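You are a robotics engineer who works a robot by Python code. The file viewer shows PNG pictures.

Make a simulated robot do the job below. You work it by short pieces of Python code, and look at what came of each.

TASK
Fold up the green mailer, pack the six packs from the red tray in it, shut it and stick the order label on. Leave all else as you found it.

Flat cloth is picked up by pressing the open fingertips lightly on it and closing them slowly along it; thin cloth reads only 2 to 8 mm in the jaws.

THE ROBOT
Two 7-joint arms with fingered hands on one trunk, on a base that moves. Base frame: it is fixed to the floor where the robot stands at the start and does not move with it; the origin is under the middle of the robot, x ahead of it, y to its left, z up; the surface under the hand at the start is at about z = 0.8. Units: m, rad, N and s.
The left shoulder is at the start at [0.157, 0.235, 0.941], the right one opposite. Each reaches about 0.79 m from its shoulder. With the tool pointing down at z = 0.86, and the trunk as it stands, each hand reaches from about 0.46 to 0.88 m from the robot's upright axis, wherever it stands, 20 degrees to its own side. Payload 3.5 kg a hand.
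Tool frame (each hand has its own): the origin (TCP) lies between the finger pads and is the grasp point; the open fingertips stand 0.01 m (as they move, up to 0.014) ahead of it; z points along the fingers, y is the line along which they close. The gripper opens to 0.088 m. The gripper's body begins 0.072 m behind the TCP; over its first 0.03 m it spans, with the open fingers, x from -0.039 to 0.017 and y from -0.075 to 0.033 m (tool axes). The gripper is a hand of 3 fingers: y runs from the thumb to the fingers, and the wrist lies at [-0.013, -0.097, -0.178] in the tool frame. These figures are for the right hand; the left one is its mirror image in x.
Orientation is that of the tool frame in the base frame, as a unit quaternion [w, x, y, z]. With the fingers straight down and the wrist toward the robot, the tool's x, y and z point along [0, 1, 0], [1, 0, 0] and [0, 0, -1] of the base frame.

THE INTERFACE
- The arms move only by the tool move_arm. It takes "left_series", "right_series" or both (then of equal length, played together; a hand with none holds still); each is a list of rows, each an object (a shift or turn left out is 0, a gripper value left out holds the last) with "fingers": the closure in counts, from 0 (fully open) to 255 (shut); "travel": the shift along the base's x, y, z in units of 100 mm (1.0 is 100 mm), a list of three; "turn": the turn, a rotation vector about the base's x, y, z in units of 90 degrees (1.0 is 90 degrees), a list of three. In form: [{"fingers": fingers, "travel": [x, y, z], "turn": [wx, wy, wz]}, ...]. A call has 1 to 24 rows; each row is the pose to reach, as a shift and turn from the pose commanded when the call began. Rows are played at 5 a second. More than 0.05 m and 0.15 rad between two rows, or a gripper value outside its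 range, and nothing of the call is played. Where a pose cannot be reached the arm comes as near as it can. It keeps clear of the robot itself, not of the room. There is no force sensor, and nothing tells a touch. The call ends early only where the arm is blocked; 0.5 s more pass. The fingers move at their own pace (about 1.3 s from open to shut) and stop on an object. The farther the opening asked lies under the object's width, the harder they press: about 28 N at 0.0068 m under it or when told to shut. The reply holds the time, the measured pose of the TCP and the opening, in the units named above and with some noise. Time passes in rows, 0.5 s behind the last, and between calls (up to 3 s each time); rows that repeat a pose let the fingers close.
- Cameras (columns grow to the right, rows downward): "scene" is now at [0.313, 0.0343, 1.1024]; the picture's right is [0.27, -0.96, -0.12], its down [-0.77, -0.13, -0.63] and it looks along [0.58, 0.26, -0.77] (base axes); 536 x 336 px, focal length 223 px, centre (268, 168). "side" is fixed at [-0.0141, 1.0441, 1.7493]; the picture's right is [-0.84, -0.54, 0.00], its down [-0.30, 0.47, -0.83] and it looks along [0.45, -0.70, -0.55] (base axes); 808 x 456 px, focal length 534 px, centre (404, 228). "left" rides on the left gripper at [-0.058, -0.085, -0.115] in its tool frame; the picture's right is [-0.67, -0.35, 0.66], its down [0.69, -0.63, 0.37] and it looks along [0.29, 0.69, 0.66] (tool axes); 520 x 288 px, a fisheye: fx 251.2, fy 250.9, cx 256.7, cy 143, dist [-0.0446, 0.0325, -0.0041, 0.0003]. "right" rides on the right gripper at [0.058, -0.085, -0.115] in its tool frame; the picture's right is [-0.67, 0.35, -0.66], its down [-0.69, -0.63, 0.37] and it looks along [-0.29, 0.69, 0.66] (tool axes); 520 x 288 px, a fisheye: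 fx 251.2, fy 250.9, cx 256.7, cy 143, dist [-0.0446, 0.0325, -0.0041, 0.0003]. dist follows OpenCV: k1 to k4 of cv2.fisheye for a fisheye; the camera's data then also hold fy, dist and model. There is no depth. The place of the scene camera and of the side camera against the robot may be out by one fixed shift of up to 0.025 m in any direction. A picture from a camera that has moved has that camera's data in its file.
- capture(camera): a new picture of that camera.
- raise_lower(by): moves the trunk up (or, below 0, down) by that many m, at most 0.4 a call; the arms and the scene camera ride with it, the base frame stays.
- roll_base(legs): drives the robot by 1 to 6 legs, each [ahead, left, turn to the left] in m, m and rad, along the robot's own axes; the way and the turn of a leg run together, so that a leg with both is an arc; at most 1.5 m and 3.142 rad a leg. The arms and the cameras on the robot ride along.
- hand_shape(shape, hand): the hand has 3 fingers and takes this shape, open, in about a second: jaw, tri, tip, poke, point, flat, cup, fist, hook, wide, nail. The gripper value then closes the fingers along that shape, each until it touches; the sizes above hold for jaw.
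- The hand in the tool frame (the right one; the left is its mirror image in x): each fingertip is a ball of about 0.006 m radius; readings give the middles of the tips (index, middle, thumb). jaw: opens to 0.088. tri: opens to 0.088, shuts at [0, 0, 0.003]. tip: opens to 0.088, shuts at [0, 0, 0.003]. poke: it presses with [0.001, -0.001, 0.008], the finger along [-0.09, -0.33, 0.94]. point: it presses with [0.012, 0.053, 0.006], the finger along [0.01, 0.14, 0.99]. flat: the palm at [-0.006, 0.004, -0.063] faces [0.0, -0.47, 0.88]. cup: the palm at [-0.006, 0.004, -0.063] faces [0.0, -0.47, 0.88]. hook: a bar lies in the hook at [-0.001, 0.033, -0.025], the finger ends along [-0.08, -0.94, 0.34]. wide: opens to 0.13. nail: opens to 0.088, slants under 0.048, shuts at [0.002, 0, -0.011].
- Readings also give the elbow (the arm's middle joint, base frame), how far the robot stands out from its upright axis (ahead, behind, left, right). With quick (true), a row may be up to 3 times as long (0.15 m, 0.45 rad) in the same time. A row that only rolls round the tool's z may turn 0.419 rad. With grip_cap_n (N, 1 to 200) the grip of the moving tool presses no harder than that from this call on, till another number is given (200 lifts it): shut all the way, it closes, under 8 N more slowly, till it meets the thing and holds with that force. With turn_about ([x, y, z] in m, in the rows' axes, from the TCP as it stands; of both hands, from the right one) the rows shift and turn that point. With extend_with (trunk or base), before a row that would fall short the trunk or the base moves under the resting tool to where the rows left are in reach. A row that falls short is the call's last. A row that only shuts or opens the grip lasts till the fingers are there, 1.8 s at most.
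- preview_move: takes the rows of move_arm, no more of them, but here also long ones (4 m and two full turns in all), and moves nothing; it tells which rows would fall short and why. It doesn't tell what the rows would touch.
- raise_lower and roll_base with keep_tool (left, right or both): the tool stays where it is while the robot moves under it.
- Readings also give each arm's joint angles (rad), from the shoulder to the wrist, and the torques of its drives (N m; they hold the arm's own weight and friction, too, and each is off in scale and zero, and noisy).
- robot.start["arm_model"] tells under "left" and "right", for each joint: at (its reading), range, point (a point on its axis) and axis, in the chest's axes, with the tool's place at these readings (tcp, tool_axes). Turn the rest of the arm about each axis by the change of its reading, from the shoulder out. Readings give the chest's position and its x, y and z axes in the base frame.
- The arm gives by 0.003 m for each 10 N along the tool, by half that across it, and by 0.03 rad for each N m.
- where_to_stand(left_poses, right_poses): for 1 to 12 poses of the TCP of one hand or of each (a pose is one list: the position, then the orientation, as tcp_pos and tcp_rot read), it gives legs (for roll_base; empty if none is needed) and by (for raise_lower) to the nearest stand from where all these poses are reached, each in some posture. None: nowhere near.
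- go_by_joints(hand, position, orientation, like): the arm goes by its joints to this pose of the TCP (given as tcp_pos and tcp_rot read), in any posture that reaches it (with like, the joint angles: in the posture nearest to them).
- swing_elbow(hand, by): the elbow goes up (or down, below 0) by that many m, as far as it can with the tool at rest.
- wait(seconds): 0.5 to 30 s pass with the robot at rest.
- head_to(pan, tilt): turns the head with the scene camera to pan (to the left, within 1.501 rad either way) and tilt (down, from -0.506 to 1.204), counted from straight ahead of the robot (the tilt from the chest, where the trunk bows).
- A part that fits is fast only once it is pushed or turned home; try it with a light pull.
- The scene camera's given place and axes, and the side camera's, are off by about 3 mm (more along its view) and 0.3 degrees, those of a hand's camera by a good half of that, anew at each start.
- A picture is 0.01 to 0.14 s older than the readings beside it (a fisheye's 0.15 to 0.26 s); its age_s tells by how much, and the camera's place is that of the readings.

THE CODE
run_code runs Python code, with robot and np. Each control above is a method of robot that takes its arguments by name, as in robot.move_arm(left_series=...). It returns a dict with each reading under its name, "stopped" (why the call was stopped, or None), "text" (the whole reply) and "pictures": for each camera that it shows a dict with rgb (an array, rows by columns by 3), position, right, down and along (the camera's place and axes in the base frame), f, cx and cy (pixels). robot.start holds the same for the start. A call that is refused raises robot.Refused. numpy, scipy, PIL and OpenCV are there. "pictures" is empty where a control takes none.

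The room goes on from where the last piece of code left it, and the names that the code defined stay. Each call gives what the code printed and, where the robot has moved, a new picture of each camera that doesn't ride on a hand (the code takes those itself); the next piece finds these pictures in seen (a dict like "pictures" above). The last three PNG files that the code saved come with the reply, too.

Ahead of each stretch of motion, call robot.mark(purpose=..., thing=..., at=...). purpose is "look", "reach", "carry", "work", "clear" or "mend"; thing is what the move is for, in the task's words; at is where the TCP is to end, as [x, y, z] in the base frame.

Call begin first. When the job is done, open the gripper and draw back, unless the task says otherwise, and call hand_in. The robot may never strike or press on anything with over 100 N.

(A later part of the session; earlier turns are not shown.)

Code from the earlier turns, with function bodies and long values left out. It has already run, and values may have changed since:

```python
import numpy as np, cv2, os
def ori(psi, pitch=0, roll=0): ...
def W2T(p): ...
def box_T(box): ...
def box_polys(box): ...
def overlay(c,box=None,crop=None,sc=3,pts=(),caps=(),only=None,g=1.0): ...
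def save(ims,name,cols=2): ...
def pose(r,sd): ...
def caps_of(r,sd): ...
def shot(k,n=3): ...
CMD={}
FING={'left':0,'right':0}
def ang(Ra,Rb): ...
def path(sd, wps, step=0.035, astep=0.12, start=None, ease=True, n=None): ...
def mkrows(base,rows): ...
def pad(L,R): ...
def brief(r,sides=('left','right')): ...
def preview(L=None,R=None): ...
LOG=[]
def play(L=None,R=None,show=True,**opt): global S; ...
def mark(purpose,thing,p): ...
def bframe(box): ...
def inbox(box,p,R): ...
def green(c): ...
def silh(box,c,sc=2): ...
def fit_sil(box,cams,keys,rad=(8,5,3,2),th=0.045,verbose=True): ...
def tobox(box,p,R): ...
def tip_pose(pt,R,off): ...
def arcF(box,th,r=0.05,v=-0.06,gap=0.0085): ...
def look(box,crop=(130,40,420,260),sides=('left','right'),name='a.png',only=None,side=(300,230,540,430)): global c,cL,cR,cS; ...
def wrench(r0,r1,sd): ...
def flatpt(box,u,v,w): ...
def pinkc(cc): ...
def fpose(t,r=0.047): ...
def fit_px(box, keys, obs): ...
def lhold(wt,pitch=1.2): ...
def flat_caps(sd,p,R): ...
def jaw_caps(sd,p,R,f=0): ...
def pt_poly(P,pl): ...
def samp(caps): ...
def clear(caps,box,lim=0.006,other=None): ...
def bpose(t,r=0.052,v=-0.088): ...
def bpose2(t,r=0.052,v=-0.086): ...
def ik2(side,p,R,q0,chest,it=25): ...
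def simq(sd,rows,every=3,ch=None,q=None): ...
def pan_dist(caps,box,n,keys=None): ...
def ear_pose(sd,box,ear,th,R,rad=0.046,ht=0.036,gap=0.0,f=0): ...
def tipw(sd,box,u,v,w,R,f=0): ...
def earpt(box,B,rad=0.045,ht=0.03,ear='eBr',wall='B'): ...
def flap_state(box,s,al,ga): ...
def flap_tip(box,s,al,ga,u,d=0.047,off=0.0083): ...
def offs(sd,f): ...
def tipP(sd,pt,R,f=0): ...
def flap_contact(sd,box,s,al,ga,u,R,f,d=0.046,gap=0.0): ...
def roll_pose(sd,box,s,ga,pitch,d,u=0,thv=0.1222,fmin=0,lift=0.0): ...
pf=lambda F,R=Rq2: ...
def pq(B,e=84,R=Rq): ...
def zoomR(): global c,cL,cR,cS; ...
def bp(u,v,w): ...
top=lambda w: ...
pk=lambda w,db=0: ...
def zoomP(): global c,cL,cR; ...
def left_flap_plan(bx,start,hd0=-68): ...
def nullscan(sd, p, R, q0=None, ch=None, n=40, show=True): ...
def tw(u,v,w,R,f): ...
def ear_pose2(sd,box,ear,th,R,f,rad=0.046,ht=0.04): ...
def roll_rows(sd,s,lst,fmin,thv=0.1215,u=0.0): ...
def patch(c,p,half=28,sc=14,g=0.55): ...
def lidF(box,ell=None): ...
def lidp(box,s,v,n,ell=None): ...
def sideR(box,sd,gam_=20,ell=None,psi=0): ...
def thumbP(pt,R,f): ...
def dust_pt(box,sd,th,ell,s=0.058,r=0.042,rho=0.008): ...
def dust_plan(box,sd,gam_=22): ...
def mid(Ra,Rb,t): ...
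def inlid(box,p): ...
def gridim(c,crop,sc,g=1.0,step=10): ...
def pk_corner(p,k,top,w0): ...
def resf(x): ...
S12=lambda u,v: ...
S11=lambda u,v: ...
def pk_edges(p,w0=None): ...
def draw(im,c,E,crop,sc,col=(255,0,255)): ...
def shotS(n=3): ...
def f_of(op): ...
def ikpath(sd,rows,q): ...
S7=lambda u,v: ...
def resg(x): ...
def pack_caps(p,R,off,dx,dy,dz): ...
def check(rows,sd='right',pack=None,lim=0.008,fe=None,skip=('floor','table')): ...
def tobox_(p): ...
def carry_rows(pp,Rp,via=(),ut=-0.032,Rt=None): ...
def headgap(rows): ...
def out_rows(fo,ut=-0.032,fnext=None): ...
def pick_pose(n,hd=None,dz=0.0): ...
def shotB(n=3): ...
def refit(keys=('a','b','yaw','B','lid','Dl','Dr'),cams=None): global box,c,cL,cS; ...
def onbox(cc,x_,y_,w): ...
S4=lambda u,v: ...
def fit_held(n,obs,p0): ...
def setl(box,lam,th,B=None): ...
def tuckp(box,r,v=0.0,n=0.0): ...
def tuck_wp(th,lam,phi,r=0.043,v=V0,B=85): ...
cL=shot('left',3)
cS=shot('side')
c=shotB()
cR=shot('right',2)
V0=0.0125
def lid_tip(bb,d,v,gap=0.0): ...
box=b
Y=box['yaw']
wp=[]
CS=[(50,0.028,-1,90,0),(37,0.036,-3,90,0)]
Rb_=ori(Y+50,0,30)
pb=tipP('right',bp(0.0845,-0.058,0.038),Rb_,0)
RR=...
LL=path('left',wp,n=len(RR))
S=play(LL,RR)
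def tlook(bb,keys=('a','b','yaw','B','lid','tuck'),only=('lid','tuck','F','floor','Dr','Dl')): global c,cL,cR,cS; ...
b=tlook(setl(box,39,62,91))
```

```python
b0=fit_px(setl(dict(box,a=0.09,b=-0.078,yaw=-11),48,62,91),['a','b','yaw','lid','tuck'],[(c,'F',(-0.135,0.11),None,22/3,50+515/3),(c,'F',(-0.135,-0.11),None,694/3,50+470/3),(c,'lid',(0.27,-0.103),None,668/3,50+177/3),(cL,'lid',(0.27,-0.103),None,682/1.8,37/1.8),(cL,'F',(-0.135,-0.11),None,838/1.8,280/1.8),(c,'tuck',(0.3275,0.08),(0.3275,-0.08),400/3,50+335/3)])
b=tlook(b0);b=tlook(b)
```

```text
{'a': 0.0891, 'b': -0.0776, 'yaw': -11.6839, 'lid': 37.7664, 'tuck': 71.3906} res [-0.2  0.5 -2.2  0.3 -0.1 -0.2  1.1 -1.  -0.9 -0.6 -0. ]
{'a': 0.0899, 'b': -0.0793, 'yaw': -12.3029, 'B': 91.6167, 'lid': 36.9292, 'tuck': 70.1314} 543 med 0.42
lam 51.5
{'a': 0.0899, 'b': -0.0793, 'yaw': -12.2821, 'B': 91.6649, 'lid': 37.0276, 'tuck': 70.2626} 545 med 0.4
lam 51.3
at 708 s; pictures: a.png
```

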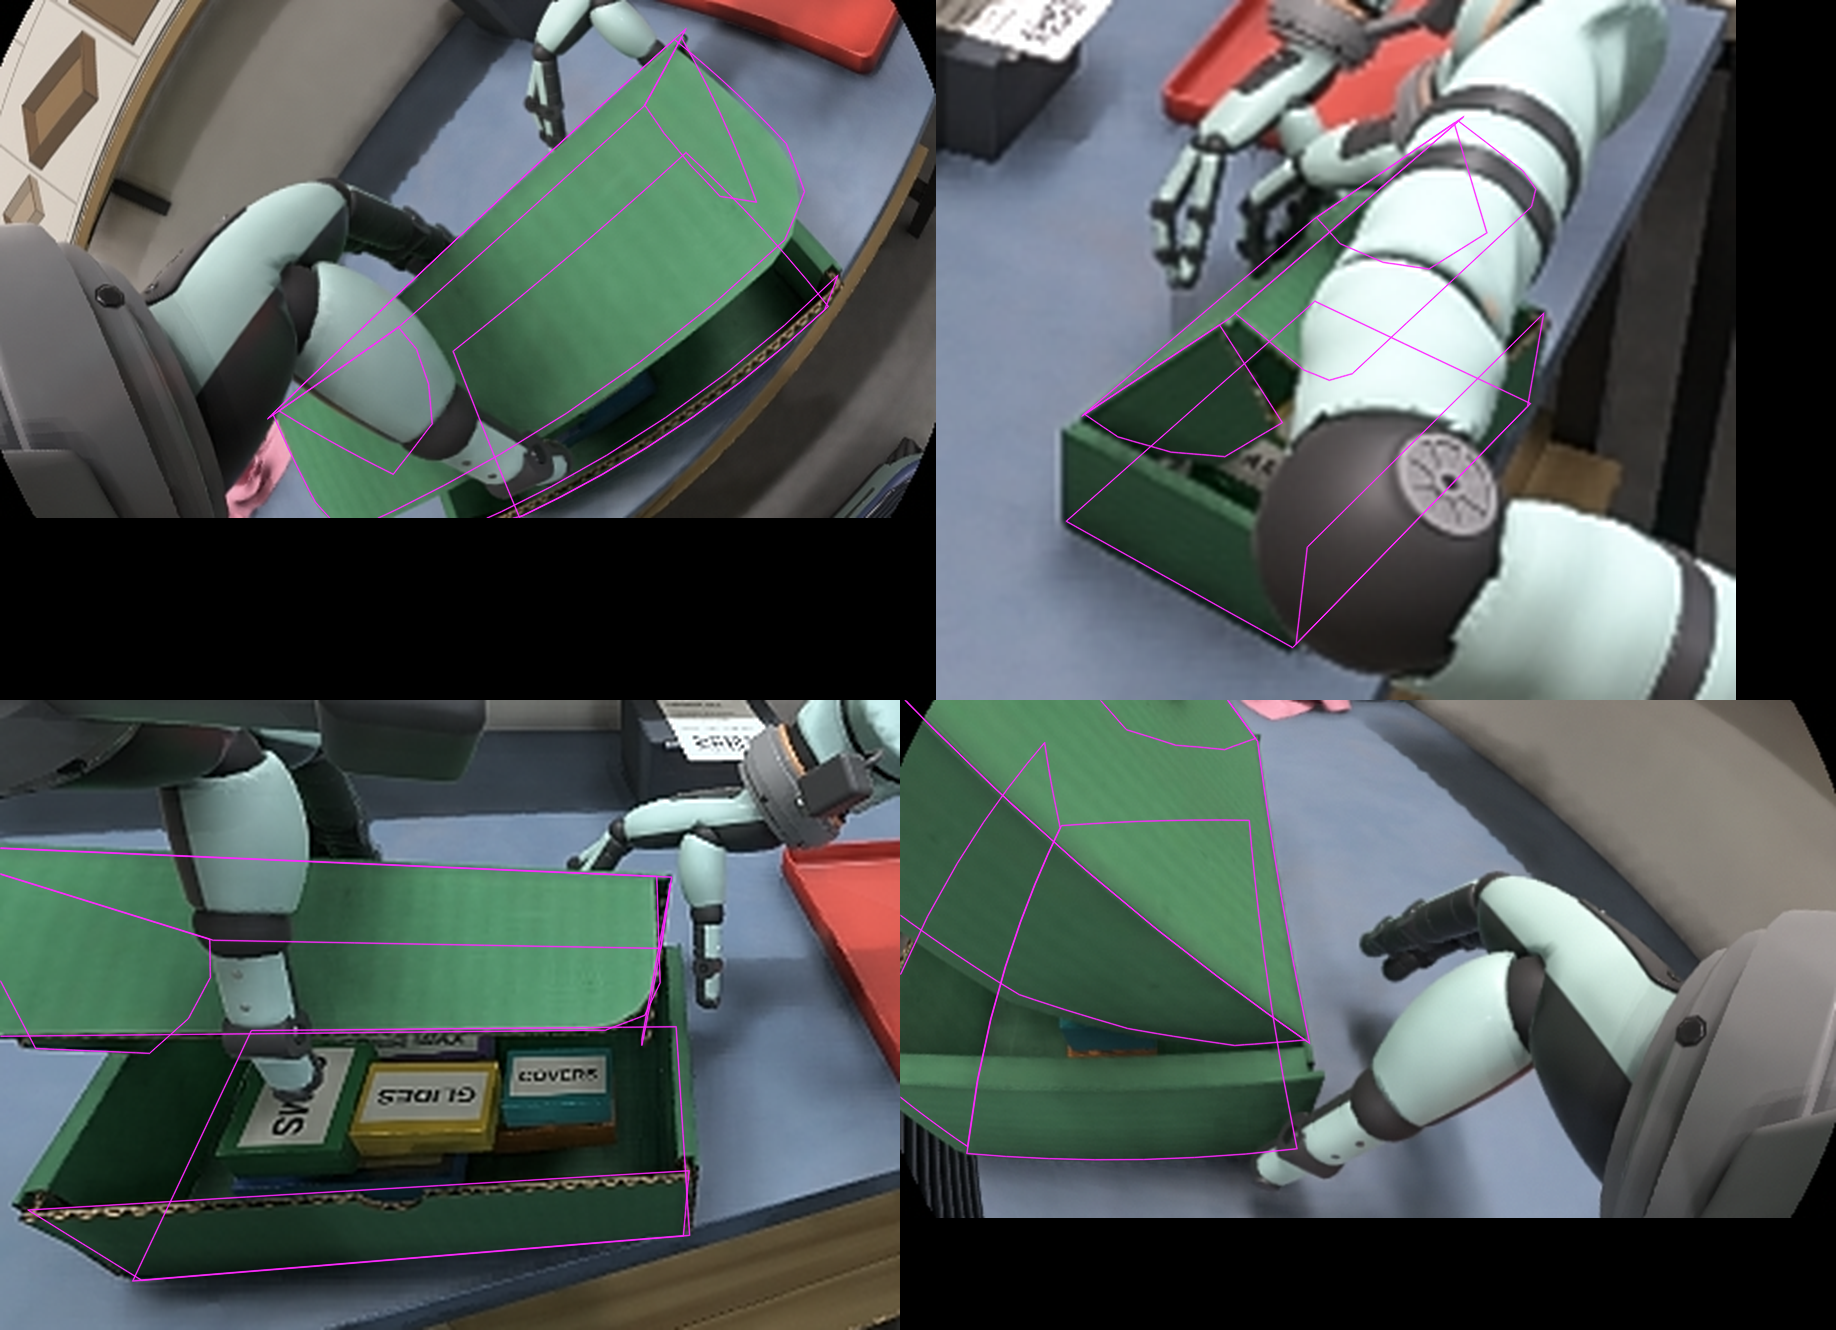

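```python
box=b;Y=box['yaw']
pc,Rc=pose(S,'left')
tips=[pc+Rc@np.array(l) for l in ([-0.0052,0.0479,0.0034],[0.0089,0.0501,0.0042],[-0.0009,-0.0505,0.001])]
for t in tips: print(np.round(tobox_(t),4),np.round(inlid(box,t),4))
print('crease',np.round(tobox_(tuckp(box,0,0.01)),4),'edge',np.round(tobox_(tuckp(box,0.0575,0.01)),4),'edge in tool',np.round(Rc.T@(tuckp(box,0.0575,0.005)-pc),4))
print(clear(jaw_caps('left',pc,Rc,0),box,0.01))
pr,Rr=pose(S,'right');print([np.round(tobox_(pr+Rr@np.array(l)),4).tolist() for l in ([0.0054,0.0487,0.002],[-0.009,0.0486,0.0041],[0,-0.05,0])])
save([overlay(cL,None,(200,180,380,288),6,g=0.7),overlay(c,None,(40,100,160,220),7,g=0.7)],'a.png')
```

```text
[0.0161 0.0079 0.1354] [ 0.0861  0.0079 -0.003 ]
[0.0172 0.0221 0.1345] [ 0.0847  0.0221 -0.0032]
[-0.0822  0.0044  0.1409] [0.1518 0.0044 0.0703]
crease [-0.0171  0.01    0.1721] edge [-0.0715  0.01    0.1534] edge in tool [-0.0012 -0.0402 -0.0119]
i2-lid:-3 m2-lid:-5 th2-tuck:-2
[[0.1098, -0.0437, 0.0429], [0.1191, -0.0504, 0.0339], [0.0573, -0.1274, 0.0421]]
at 708 s; pictures: a.png
```

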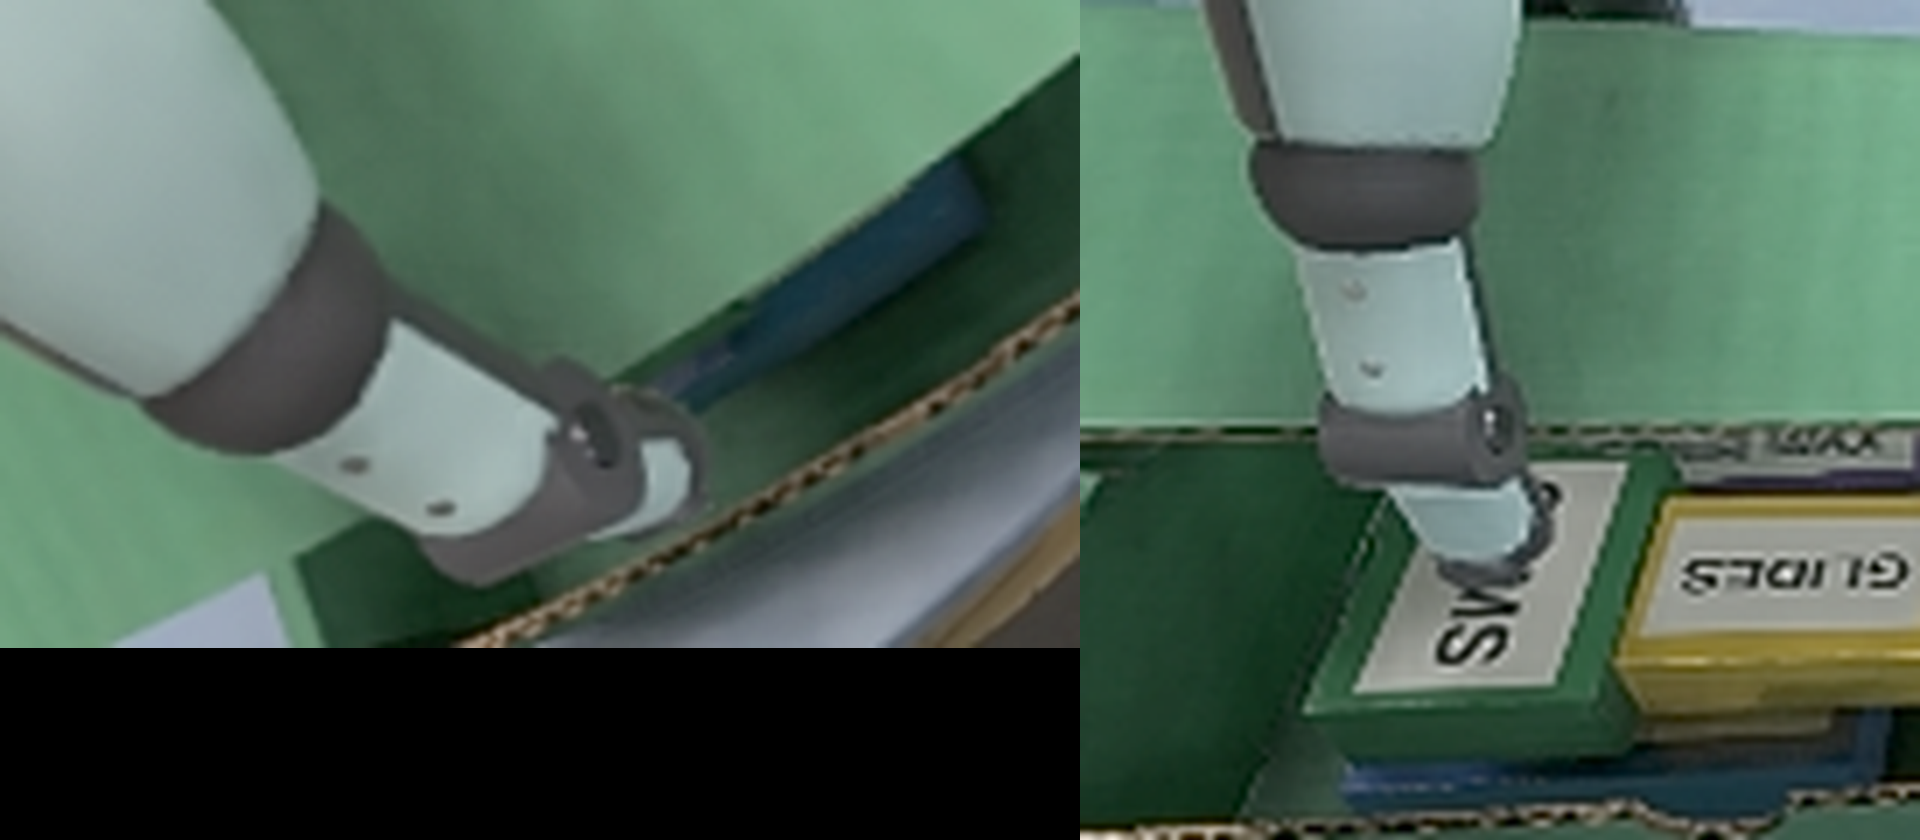

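```python
wp=[];vv=0.015
for lam,d,phi in [(45,0.05,-6),(37,0.05,-9)]:
    bb=setl(box,lam,62,91.5);R=ori(Y+2,phi);p=tipP('left',lid_tip(bb,d,vv,-0.004),R,0);wp.append((p,R,0,0.007))
    print(lam,np.round(p,4),clear(jaw_caps('left',p+[0,0,0.003],R,0),bb,0.01))
print(np.round(CMD['left'][0],4))
mark('work','lid of the mailer',wp[-1][0])
S=play(path('left',wp,astep=0.05),None)
b=tlook(setl(box,39,62,91.5))
pc,Rc=pose(S,'left')
```

```text
45 [ 0.0541 -0.0599  0.1371] i2-lid:-2 m2-lid:-3 th2-tuck:-3
37 [ 0.0465 -0.0583  0.1309] i2-lid:-2 m2-lid:-3 th2-tuck:8
[ 0.0613 -0.0638  0.1374]
t 709.6 stopped None
left p [ 0.0477 -0.0587  0.1325] err [ 1.1 -0.4  1.6] rot [-0.1 -0.1 -0.1] w 0.0778 jaw elb [-0.059  0.248  0.287]
   tips [[0.0928, -0.0722, 0.1218], [0.0918, -0.0585, 0.1224], [0.0014, -0.0501, 0.1378]] loc [[-0.0052, 0.0479, 0.0034], [0.0081, 0.0444, 0.0033], [0.0001, -0.0473, 0.002]]
   q [2.361, 0.956, -1.276, 1.932, 2.187, -1.873, 1.941] tq [11.65, 1.47, 4.14, -1.51, 0.36, 0.12, 0.09]
EXTRA ["left joints allow a turn about the tool's z of: [1.745, -1.222]"]
{'a': 0.0806, 'b': -0.0778, 'yaw': -12.234, 'B': 91.5397, 'lid': 50.5015, 'tuck': 62.7503} 507 med 0.43
lam 38.0
at 710 s; pictures: scene, side, a.png
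```

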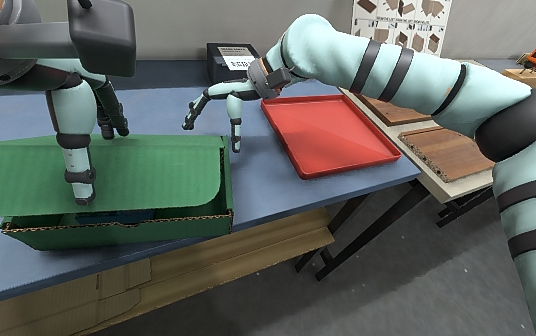

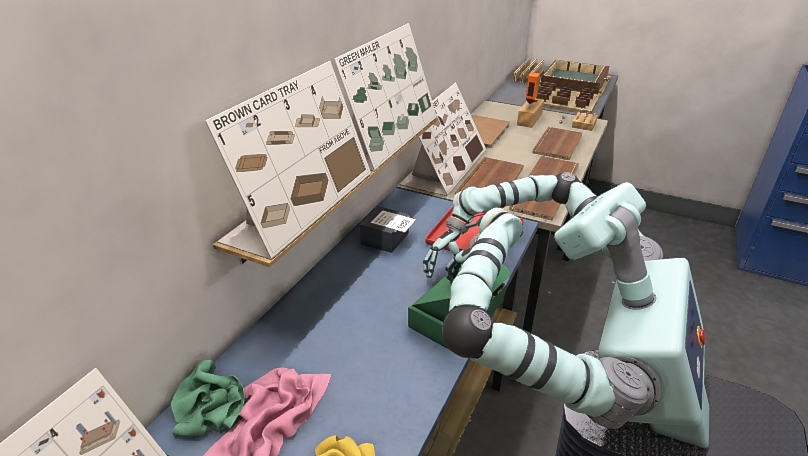

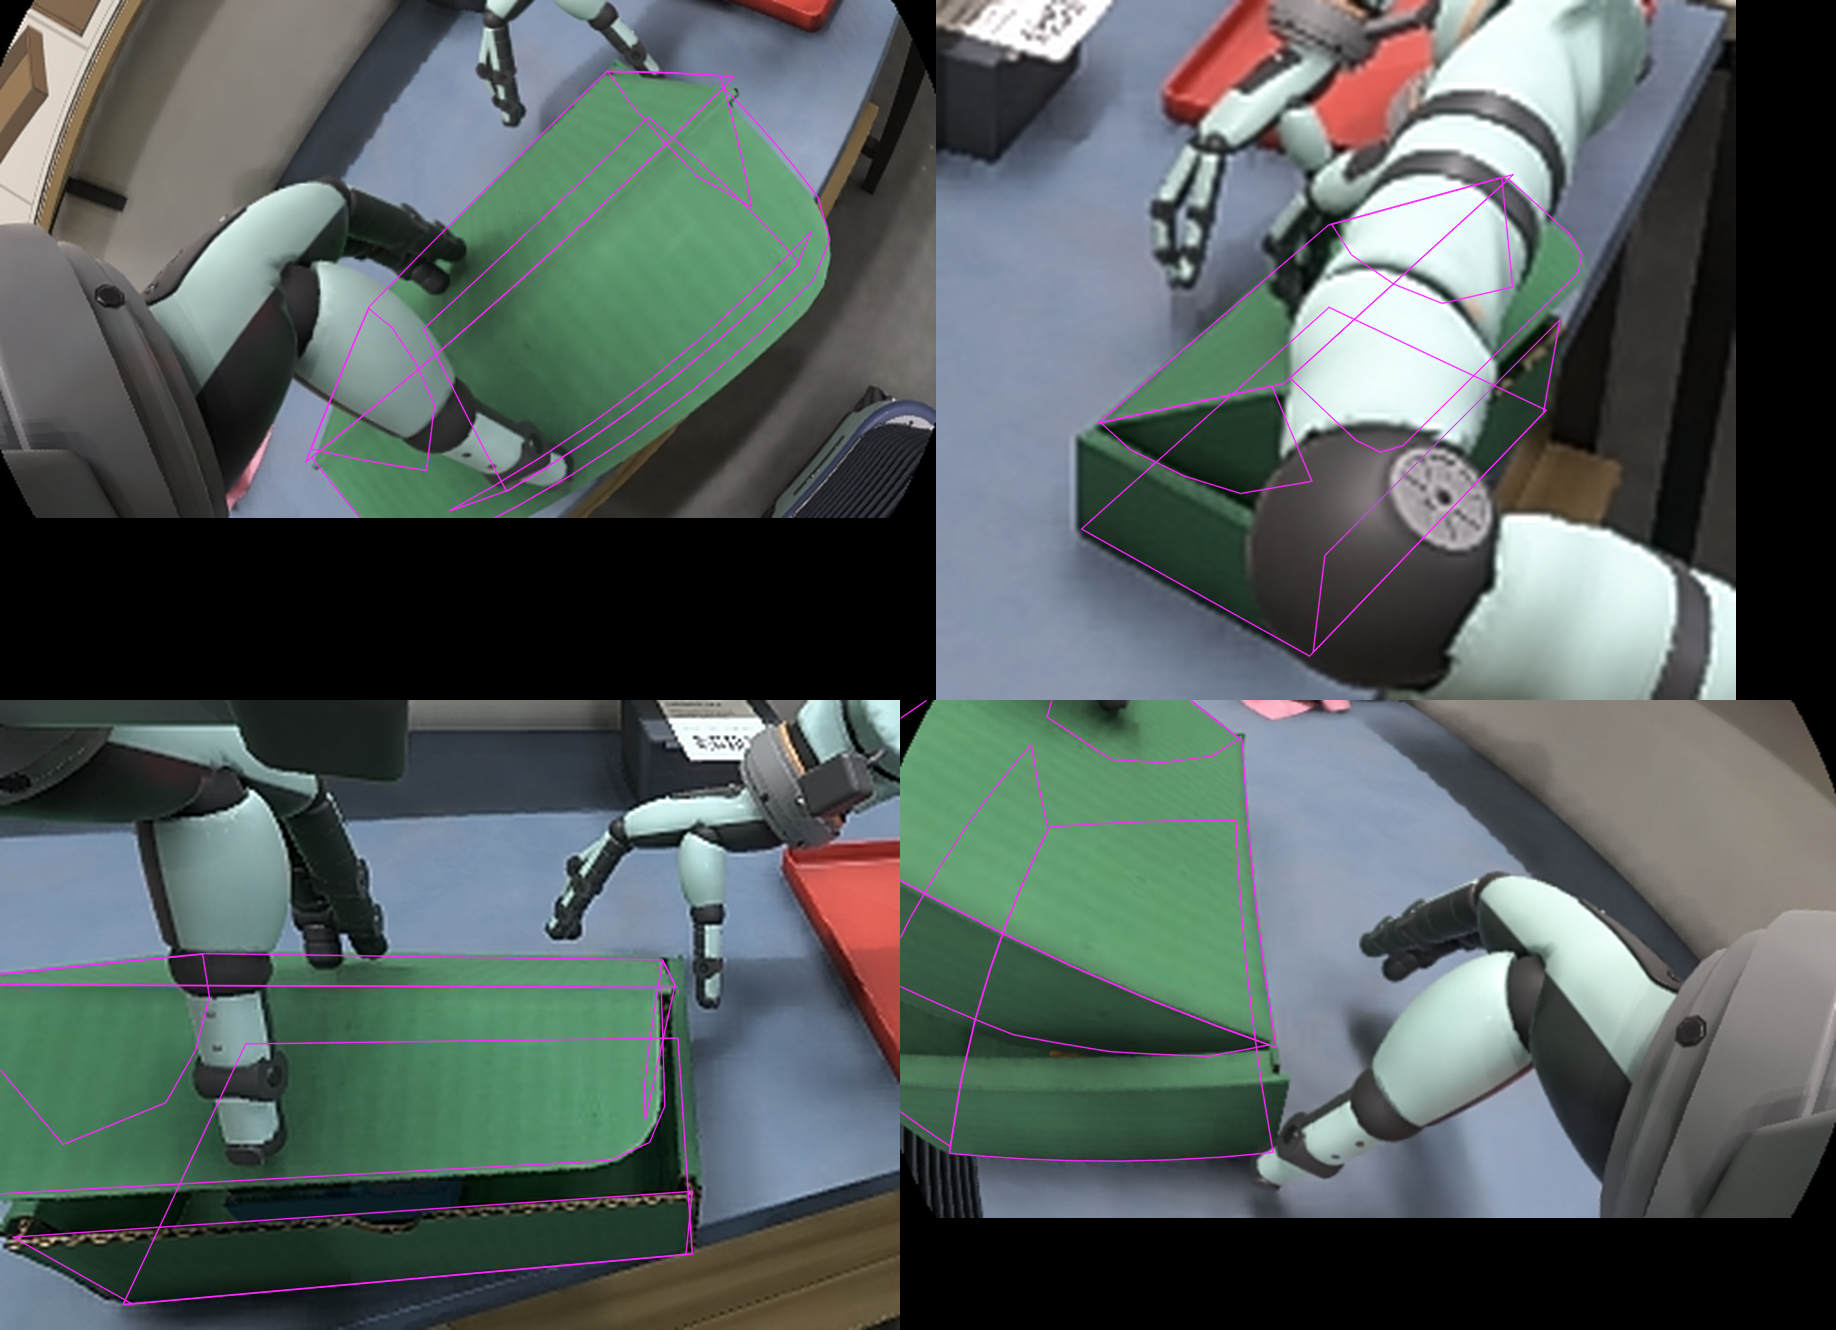

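```python
box=b;Y=box['yaw']
def intuck(bb,p):
    T=box_T(bb)['tuck'];return T[:3,:3].T@(p-T[:3,3])-[0.27,0,0]
def rep(bb):
    pc,Rc=pose(S,'left');tp=[np.array(W2T(np.array(t))) for t in TIPS(S,'left')]
    print('fingers s,v,n',[np.round(inlid(bb,t),4).tolist() for t in tp[:2]],'thumb r,v,n',np.round(intuck(bb,tp[2]),4))
kk=[k for k in S if 'tips' in k or 'finger' in k];print(kk)
TIPS=lambda S,sd:S[[k for k in kk if k.startswith(sd)][0]]
rep(box)
pr,Rr=pose(LOG[-2],'right') if 'right_tcp_pos' not in S else pose(S,'right')
print([np.round(tobox_(pr+Rr@np.array(l)),4).tolist() for l in ([0.0054,0.0487,0.002],[-0.009,0.0486,0.0041],[0,-0.05,0])])
def shifted(bb,du):
    o,Rb=bframe(bb);p=o+Rb@np.array([du,0,0]);return dict(bb,a=p[0],b=p[1])
def cage(bb,d,r,v=0.012,gt=0.0,gf=-0.003):
    Fp=lidp(bb,0.1355-d,v,-(0.0075+gf));Tp=tuckp(bb,r,v,-(0.008+gt))
    dv=Fp-Tp;phi=np.degrees(np.arctan2(dv[2],np.hypot(dv[0],dv[1])));R=ori(bb['yaw'],phi);f=float(np.clip((0.0996-np.linalg.norm(dv))/0.0865*255,0,255))
    return (Fp+Tp)/2-R@np.array([0.001,0,0.0025]),R,f,phi
for du,lam,th,B_,d,r in [(0,38,63,91.5,0.058,0.046),(0.004,37.5,68,91,0.055,0.044),(0.04,37,72,88,0.052,0.043)]:
    p,R,f,phi=cage(setl(shifted(box,du),lam,th,B_),d,r);print(np.round(p,4),round(f),round(phi,1))
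print(np.round(CMD['left'][0],4))
```

```text
['left_fingertips', 'right_fingertips']
fingers s,v,n [[-0.1267, -0.0983, 0.9956], [-0.1375, -0.1004, 0.9873]] thumb r,v,n [ 0.7524 -0.1925  0.6964]
[[0.1195, -0.0435, 0.0428], [0.1288, -0.0503, 0.0338], [0.067, -0.1273, 0.042]]
[ 0.047  -0.0592  0.13  ] 12 -12.1
[ 0.0512 -0.0601  0.1286] 30 -9.3
[ 0.0889 -0.0683  0.1275] 44 -6.5
[ 0.0465 -0.0583  0.1309]
at 710 s; pictures: none, as the robot has not moved
```

```python
def rep(bb):
    pc,Rc=pose(S,'left');tp=[pc+Rc@np.array(t) for t in S['left_fingertips']]
    print('fingers s,v,n',[np.round(inlid(bb,t),4).tolist() for t in tp[:2]],'thumb r,v,n',np.round(intuck(bb,tp[2]),4))
    pr,Rr=pose(S,'right');o,Rb=bframe(bb);print('right tips',[np.round(Rb.T@(pr+Rr@np.array(l)-o),4).tolist() for l in S['right_fingertips']])
rep(box)
p1,R1,f1,_=cage(setl(shifted(box,0.004),37.5,68,91),0.055,0.044);p2,R2,f2,_=cage(setl(shifted(box,0.04),37,72,88),0.052,0.043)
rows=[(0.5*(p1+CMD['left'][0]),R1,18),(p1,R1,32)]
rows+=[(p,R,32 if i<3 else 45) for i,(p,R,f) in enumerate(path('left',[(p2,R2,45,0.008)],start=rows[-1]))]
mark('work','tuck flap of the lid',p2)
S=play(rows,None)
b=tlook(setl(shifted(box,0.038),37,72,88));rep(b)
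```

```text
fingers s,v,n [[0.0791, 0.008, -0.0086], [0.0825, 0.0212, -0.0067]] thumb r,v,n [ 0.0451  0.0102 -0.0077]
right tips [[0.1195, -0.0435, 0.0414], [0.1288, -0.0503, 0.0324], [0.0669, -0.1274, 0.0403]]
t 712.0 stopped None
left p [ 0.0875 -0.0681  0.1275] err [-1.4  0.2  0. ] rot [ 0.2 -0.  -0.1] w 0.0668 jaw elb [-0.047  0.239  0.27 ]
   tips [[0.1257, -0.0813, 0.1187], [0.1274, -0.0678, 0.1197], [0.0483, -0.0592, 0.1299]] loc [[-0.0048, 0.0409, 0.0042], [0.0088, 0.0396, 0.0034], [0.0004, -0.0402, 0.0022]]
   q [2.299, 0.899, -1.257, 1.806, 2.073, -1.841, 1.81] tq [11.61, 2.66, 4.28, -1.83, -0.46, -0.05, 0.03]
EXTRA ["left joints allow a turn about the tool's z of: [1.745, -1.222]"]
{'a': 0.1036, 'b': -0.0835, 'yaw': -11.8916, 'B': 75.1668, 'lid': 66.7147, 'tuck': 66.5607} 467 med 0.31
lam 38.1
fingers s,v,n [[0.0847, 0.0067, -0.0028], [0.0862, 0.0203, -0.0028]] thumb r,v,n [ 0.0426  0.0124 -0.0026]
right tips [[0.0949, -0.0434, 0.0419], [0.1041, -0.0502, 0.0329], [0.0418, -0.1269, 0.0408]]
at 713 s; pictures: scene, side, a.png
```

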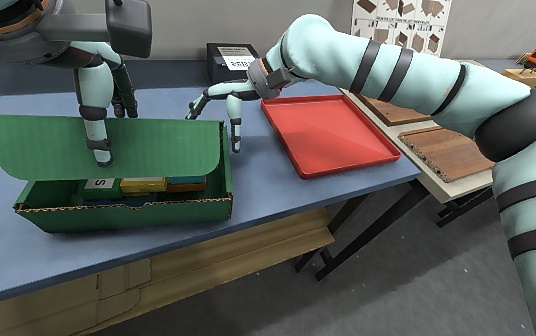

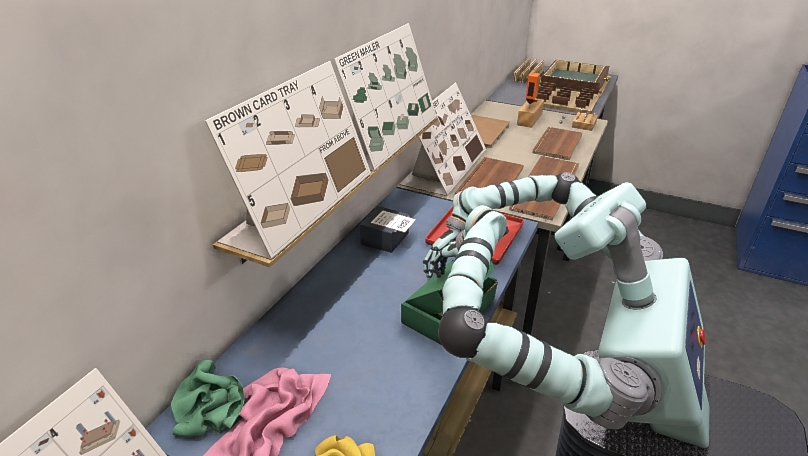

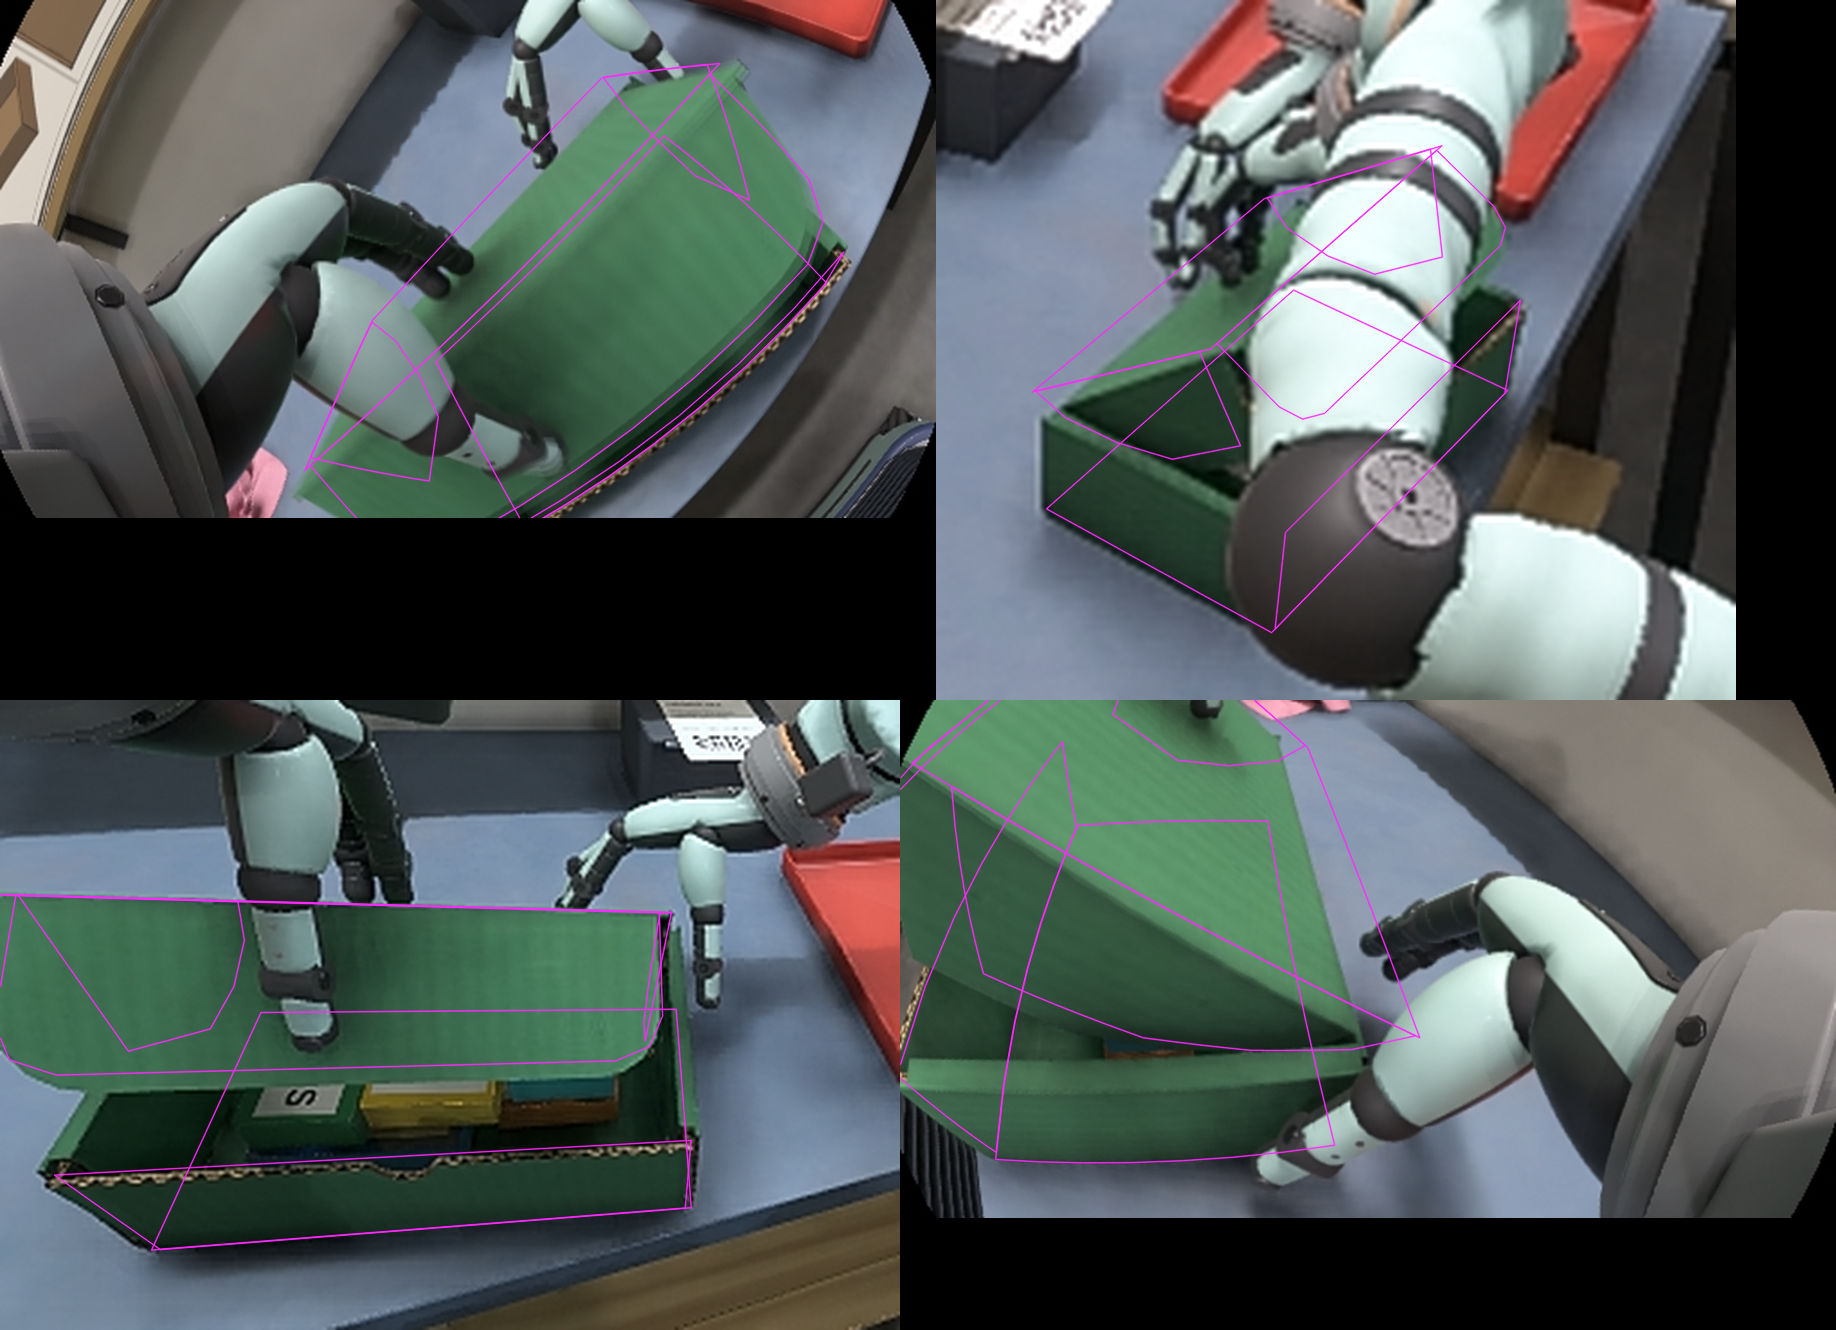

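```python
import inspect
b=tlook(setl(dict(b,a=0.104,b=-0.0835,yaw=-11.9),42,80,88));print({k:round(v,4) for k,v in b.items()});rep(b)
```

```text
{'a': 0.1035, 'b': -0.0833, 'yaw': -11.7392, 'B': 91.9632, 'lid': 45.8307, 'tuck': 92.5867} 583 med 0.33
lam 42.2
{'a': 0.1035, 'b': -0.0833, 'yaw': -11.7392, 'w': 0.0014, 'F': 88, 'B': 91.9632, 'lid': 45.8307, 'tuck': 92.5867, 'eBl': 90, 'eBr': 92, 'eFr': 90, 'Sr': 90, 'Tr': 90, 'Ir': 90, 'eFl': 90, 'Sl': 90, 'Tl': 90, 'Il': 90, 'Dl': 100.1255, 'Dr': 101.3361}
fingers s,v,n [[0.0692, 0.0065, -0.0079], [0.0707, 0.0201, -0.0079]] thumb r,v,n [ 0.0377  0.0124 -0.0024]
right tips [[0.0949, -0.0438, 0.0419], [0.1041, -0.0506, 0.0329], [0.0416, -0.1272, 0.0408]]
at 713 s; pictures: a.png
```

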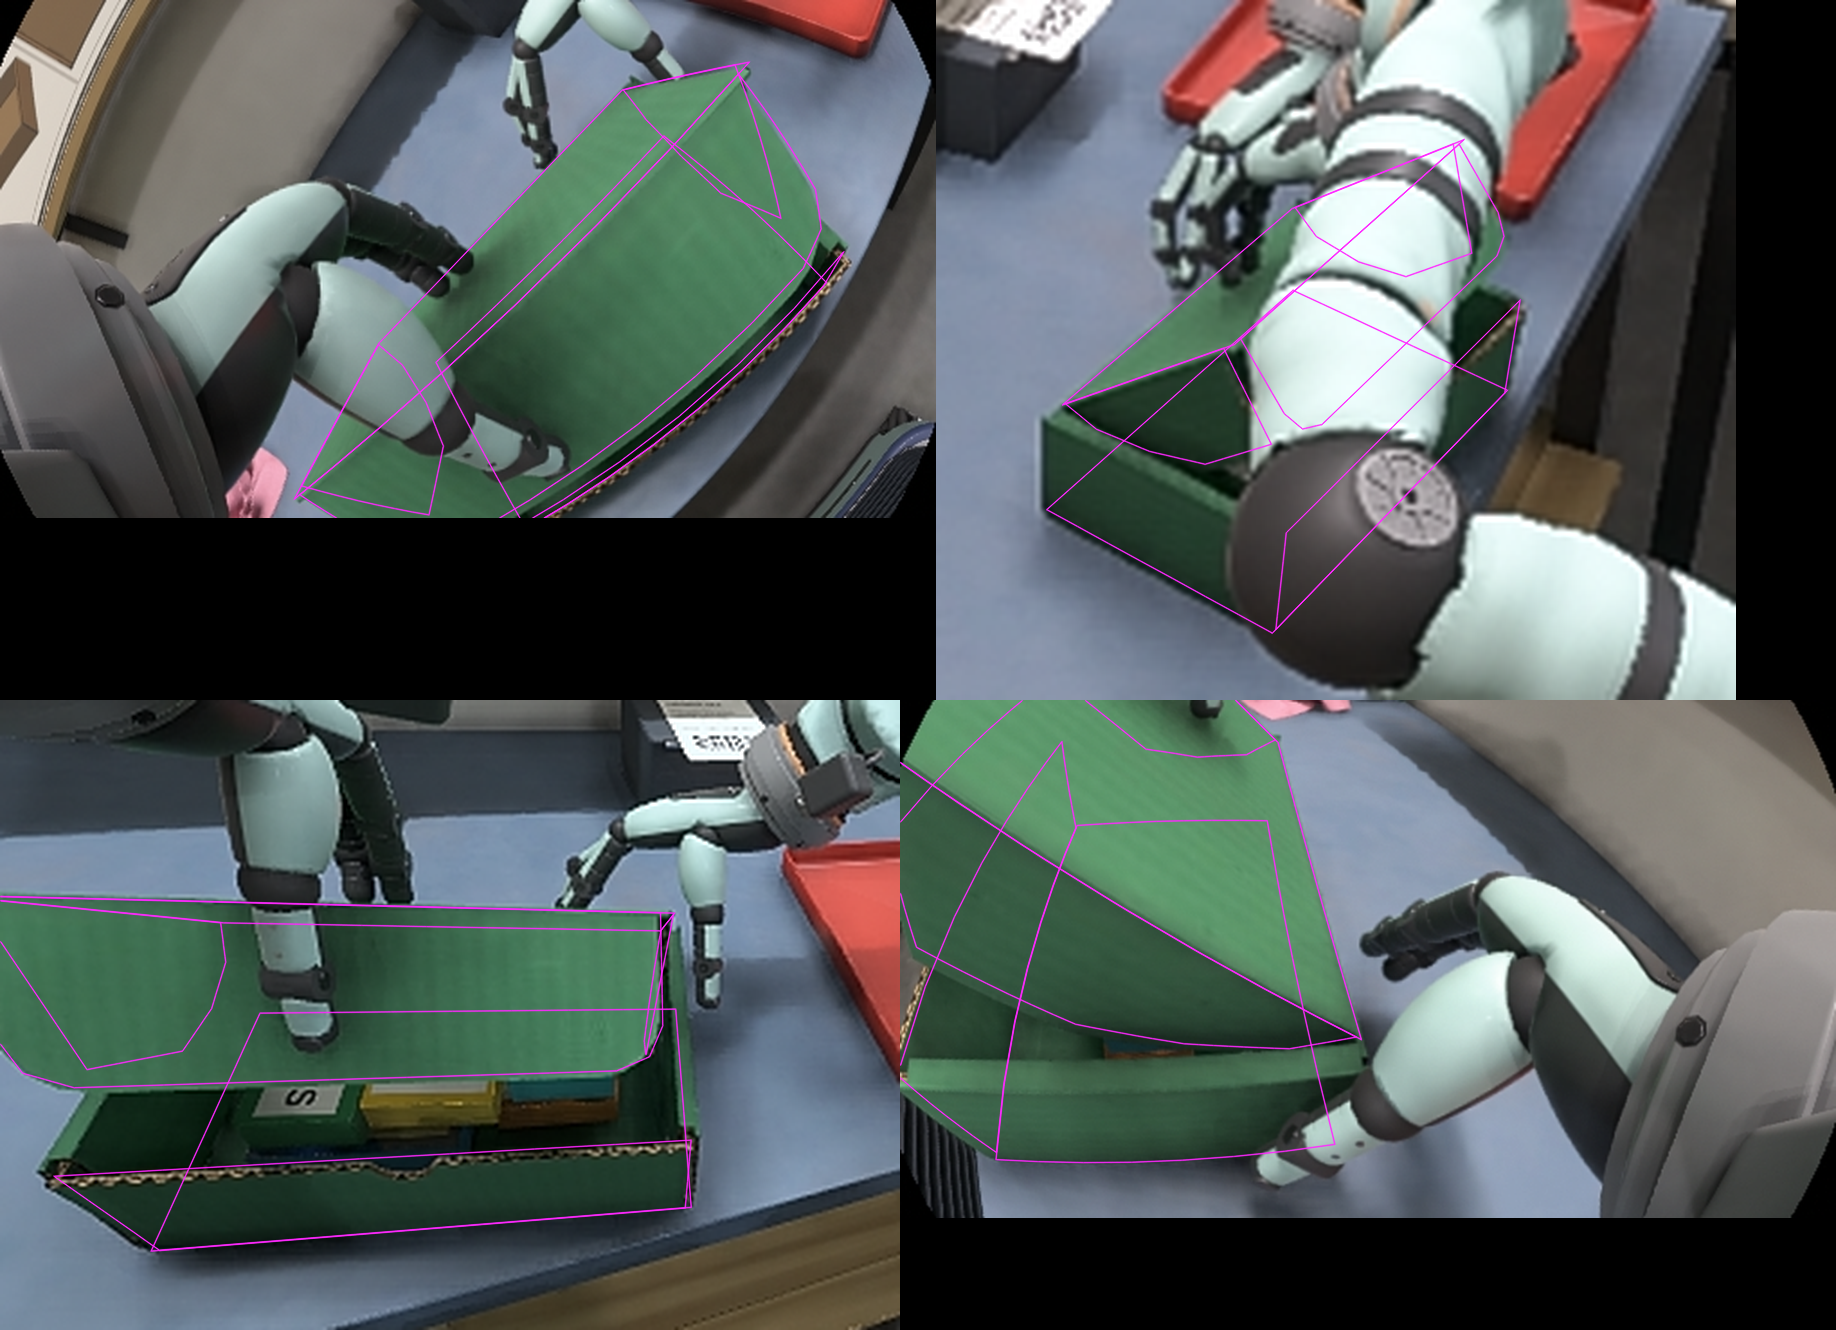

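```python
def tb(bb,p):
    o,Rb=bframe(bb);return Rb.T@(p-o)
print('hinge',tb(b,lidp(b,0,0,0)).round(4),'crease',tb(b,tuckp(b,0,0,0)).round(4),'tip',tb(b,tuckp(b,0.0575,0,0)).round(4))
P=box_polys(b);print(type(P));
for k in ['F','eFl','eFr']:
    try: print(k,np.array([tb(b,p) for p in P[k]]).round(4).tolist())
    except Exception as e: print(k,e)
for lam in [42,36,30,27,24,21,18,15,10,5,0]:
    print(lam,[tuple(tb(b,tuckp(setl(b,lam,th),0.0575,0,0))[[0,2]].round(4).tolist()) for th in (90,95,100,105,110)])
pc,Rc=pose(S,'left');print(pc,CMD['left'][0],FING['left'],S['left_opening'] if 'left_opening' in S else [k for k in S if 'left' in k])
print([tb(b,pc+Rc@np.array(t)).round(4) for t in S['left_fingertips']])
save([gridim(cL,(200,20,500,288),4,20),gridim(cR,(0,0,300,288),3,20)],'a.png')
```

```text
hinge [ 0.0673 -0.      0.065 ] crease [-0.0331  0.      0.156 ] tip [-0.0698  0.      0.1117]
<class 'dict'>
F [[-0.0695, -0.11, -0.0], [-0.0718, -0.11, 0.0655], [-0.0718, 0.11, 0.0655], [-0.0695, 0.11, -0.0]]
eFl [[-0.0697, 0.11, 0.0045], [-0.0047, 0.11, 0.0068], [-0.0062, 0.11, 0.0497], [-0.0316, 0.11, 0.0619], [-0.0717, 0.11, 0.0635]]
eFr [[-0.0697, -0.11, 0.0045], [-0.0047, -0.11, 0.0068], [-0.0062, -0.11, 0.0497], [-0.0316, -0.11, 0.0619], [-0.0717, -0.11, 0.0635]]
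42 [(-0.0719, 0.1129), (-0.068, 0.1097), (-0.0639, 0.1069), (-0.0595, 0.1044), (-0.055, 0.1023)]
36 [(-0.0761, 0.0981), (-0.072, 0.0953), (-0.0676, 0.0929), (-0.063, 0.0909), (-0.0582, 0.0893)]
30 [(-0.0788, 0.0829), (-0.0744, 0.0806), (-0.0697, 0.0787), (-0.065, 0.0772), (-0.0601, 0.0761)]
27 [(-0.0796, 0.0752), (-0.075, 0.0732), (-0.0703, 0.0715), (-0.0654, 0.0702), (-0.0605, 0.0694)]
24 [(-0.0799, 0.0675), (-0.0752, 0.0657), (-0.0704, 0.0643), (-0.0655, 0.0633), (-0.0605, 0.0627)]
21 [(-0.0798, 0.0598), (-0.0751, 0.0582), (-0.0702, 0.0571), (-0.0652, 0.0563), (-0.0602, 0.056)]
18 [(-0.0794, 0.0521), (-0.0745, 0.0508), (-0.0696, 0.0499), (-0.0646, 0.0494), (-0.0596, 0.0494)]
15 [(-0.0785, 0.0445), (-0.0736, 0.0434), (-0.0686, 0.0428), (-0.0636, 0.0425), (-0.0586, 0.0428)]
10 [(-0.0762, 0.0319), (-0.0712, 0.0312), (-0.0662, 0.031), (-0.0612, 0.0312), (-0.0562, 0.0319)]
5 [(-0.0727, 0.0195), (-0.0677, 0.0193), (-0.0627, 0.0195), (-0.0577, 0.0201), (-0.0528, 0.0212)]
0 [(-0.0682, 0.0075), (-0.0632, 0.0077), (-0.0582, 0.0083), (-0.0533, 0.0094), (-0.0486, 0.0109)]
[ 0.0875 -0.0681  0.1275] [ 0.0889 -0.0683  0.1275] 45 ['left_tcp_pos', 'left_tcp_rot', 'left_grip_width', 'left_shape', 'left_fingertips', 'left_joint angles', 'left_joint torques', 'left_elbow', "left joints allow a turn about the tool's z of", 'trunk travel left (down, up)']
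[array([0.0213, 0.0065, 0.1173]), array([0.0203, 0.0201, 0.1183]), array([-0.059 ,  0.0124,  0.1285])]
at 713 s; pictures: none, as the robot has not moved
```

```python
o,Rb=bframe(b)
for lam,th,d,r in [(42.2,92.6,0.065,0.038),(36,101,0.062,0.037),(30,108,0.06,0.036),(24,108,0.06,0.035),(19,108,0.06,0.033)]:
    p,R,f,phi=cage(setl(b,lam,th),d,r,gt=-0.006);print(lam,th,p.round(4),round(f),round(phi,1))
print(CMD['left'][0],FING)
w1=cage(setl(b,36,101),0.063,0.037,gt=-0.006);w2=cage(setl(b,30,108),0.061,0.036,gt=-0.006)
L=path('left',[(w1[0],w1[1],w1[2],0.004),(w2[0],w2[1],w2[2],0.004)],astep=0.04)
print(len(L),[round(x[2]) for x in L])
Rr=path('right',[(CMD['right'][0]-Rb[:,0]*0.018,None,0,0.006)]);print(len(Rr))
print(preview(L,Rr))
print(S['left_joint angles'],S['right_joint angles'])
```

```text
42.2 92.6 [ 0.0861 -0.0685  0.1257] 64 -9.1
36 101 [ 0.0816 -0.0675  0.1157] 87 -0.1
30 108 [ 0.0783 -0.0668  0.1061] 104 7.8
24 108 [ 0.0748 -0.0661  0.0964] 105 12.9
19 108 [ 0.0727 -0.0657  0.0887] 107 16.2
[ 0.0889 -0.0683  0.1275] {'left': 45, 'right': 0.0}
8 [49, 60, 72, 84, 89, 95, 100, 102]
3
PREVIEW 8 every row is in reach
left fingertips at the last pose, as now bent (base frame): [[0.485, 0.104, 0.907], [0.487, 0.118, 0.907], [0.399, 0.117, 0.898]]
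right fingertips at the last pose, as now bent (base frame): [[0.542, 0.047, 0.842], [0.551, 0.039, 0.834], [0.481, -0.031, 0.84]]
{'stopped': None, 'text': 'every row is in reach\nleft fingertips at the last pose, as now bent (base frame): [[0.485, 0.104, 0.907], [0.487, 0.118, 0.907], [0.399, 0.117, 0.898]]\nright fingertips at the last pose, as now bent (base frame): [[0.542, 0.047, 0.842], [0.551, 0.039, 0.834], [0.481, -0.031, 0.84]]', 'every row is in reach': '', 'left fingertips at the last pose, as now bent (base frame)': [[0.485, 0.104, 0.907], [0.487, 0.118, 0.907], [0.399, 0.117, 0.898]], 'right fingertips at the last pose, as now bent (base frame)': [[0.542, 0.047, 0.842], [0.551, 0.039, 0.834], [0.481, -0.031, 0.84]], 'pictures': {}}
[2.299, 0.899, -1.257, 1.806, 2.073, -1.841, 1.81] [1.983, 1.227, -1.438, 1.562, 2.56, -1.004, 0.26]
at 713 s; pictures: scene, side
```

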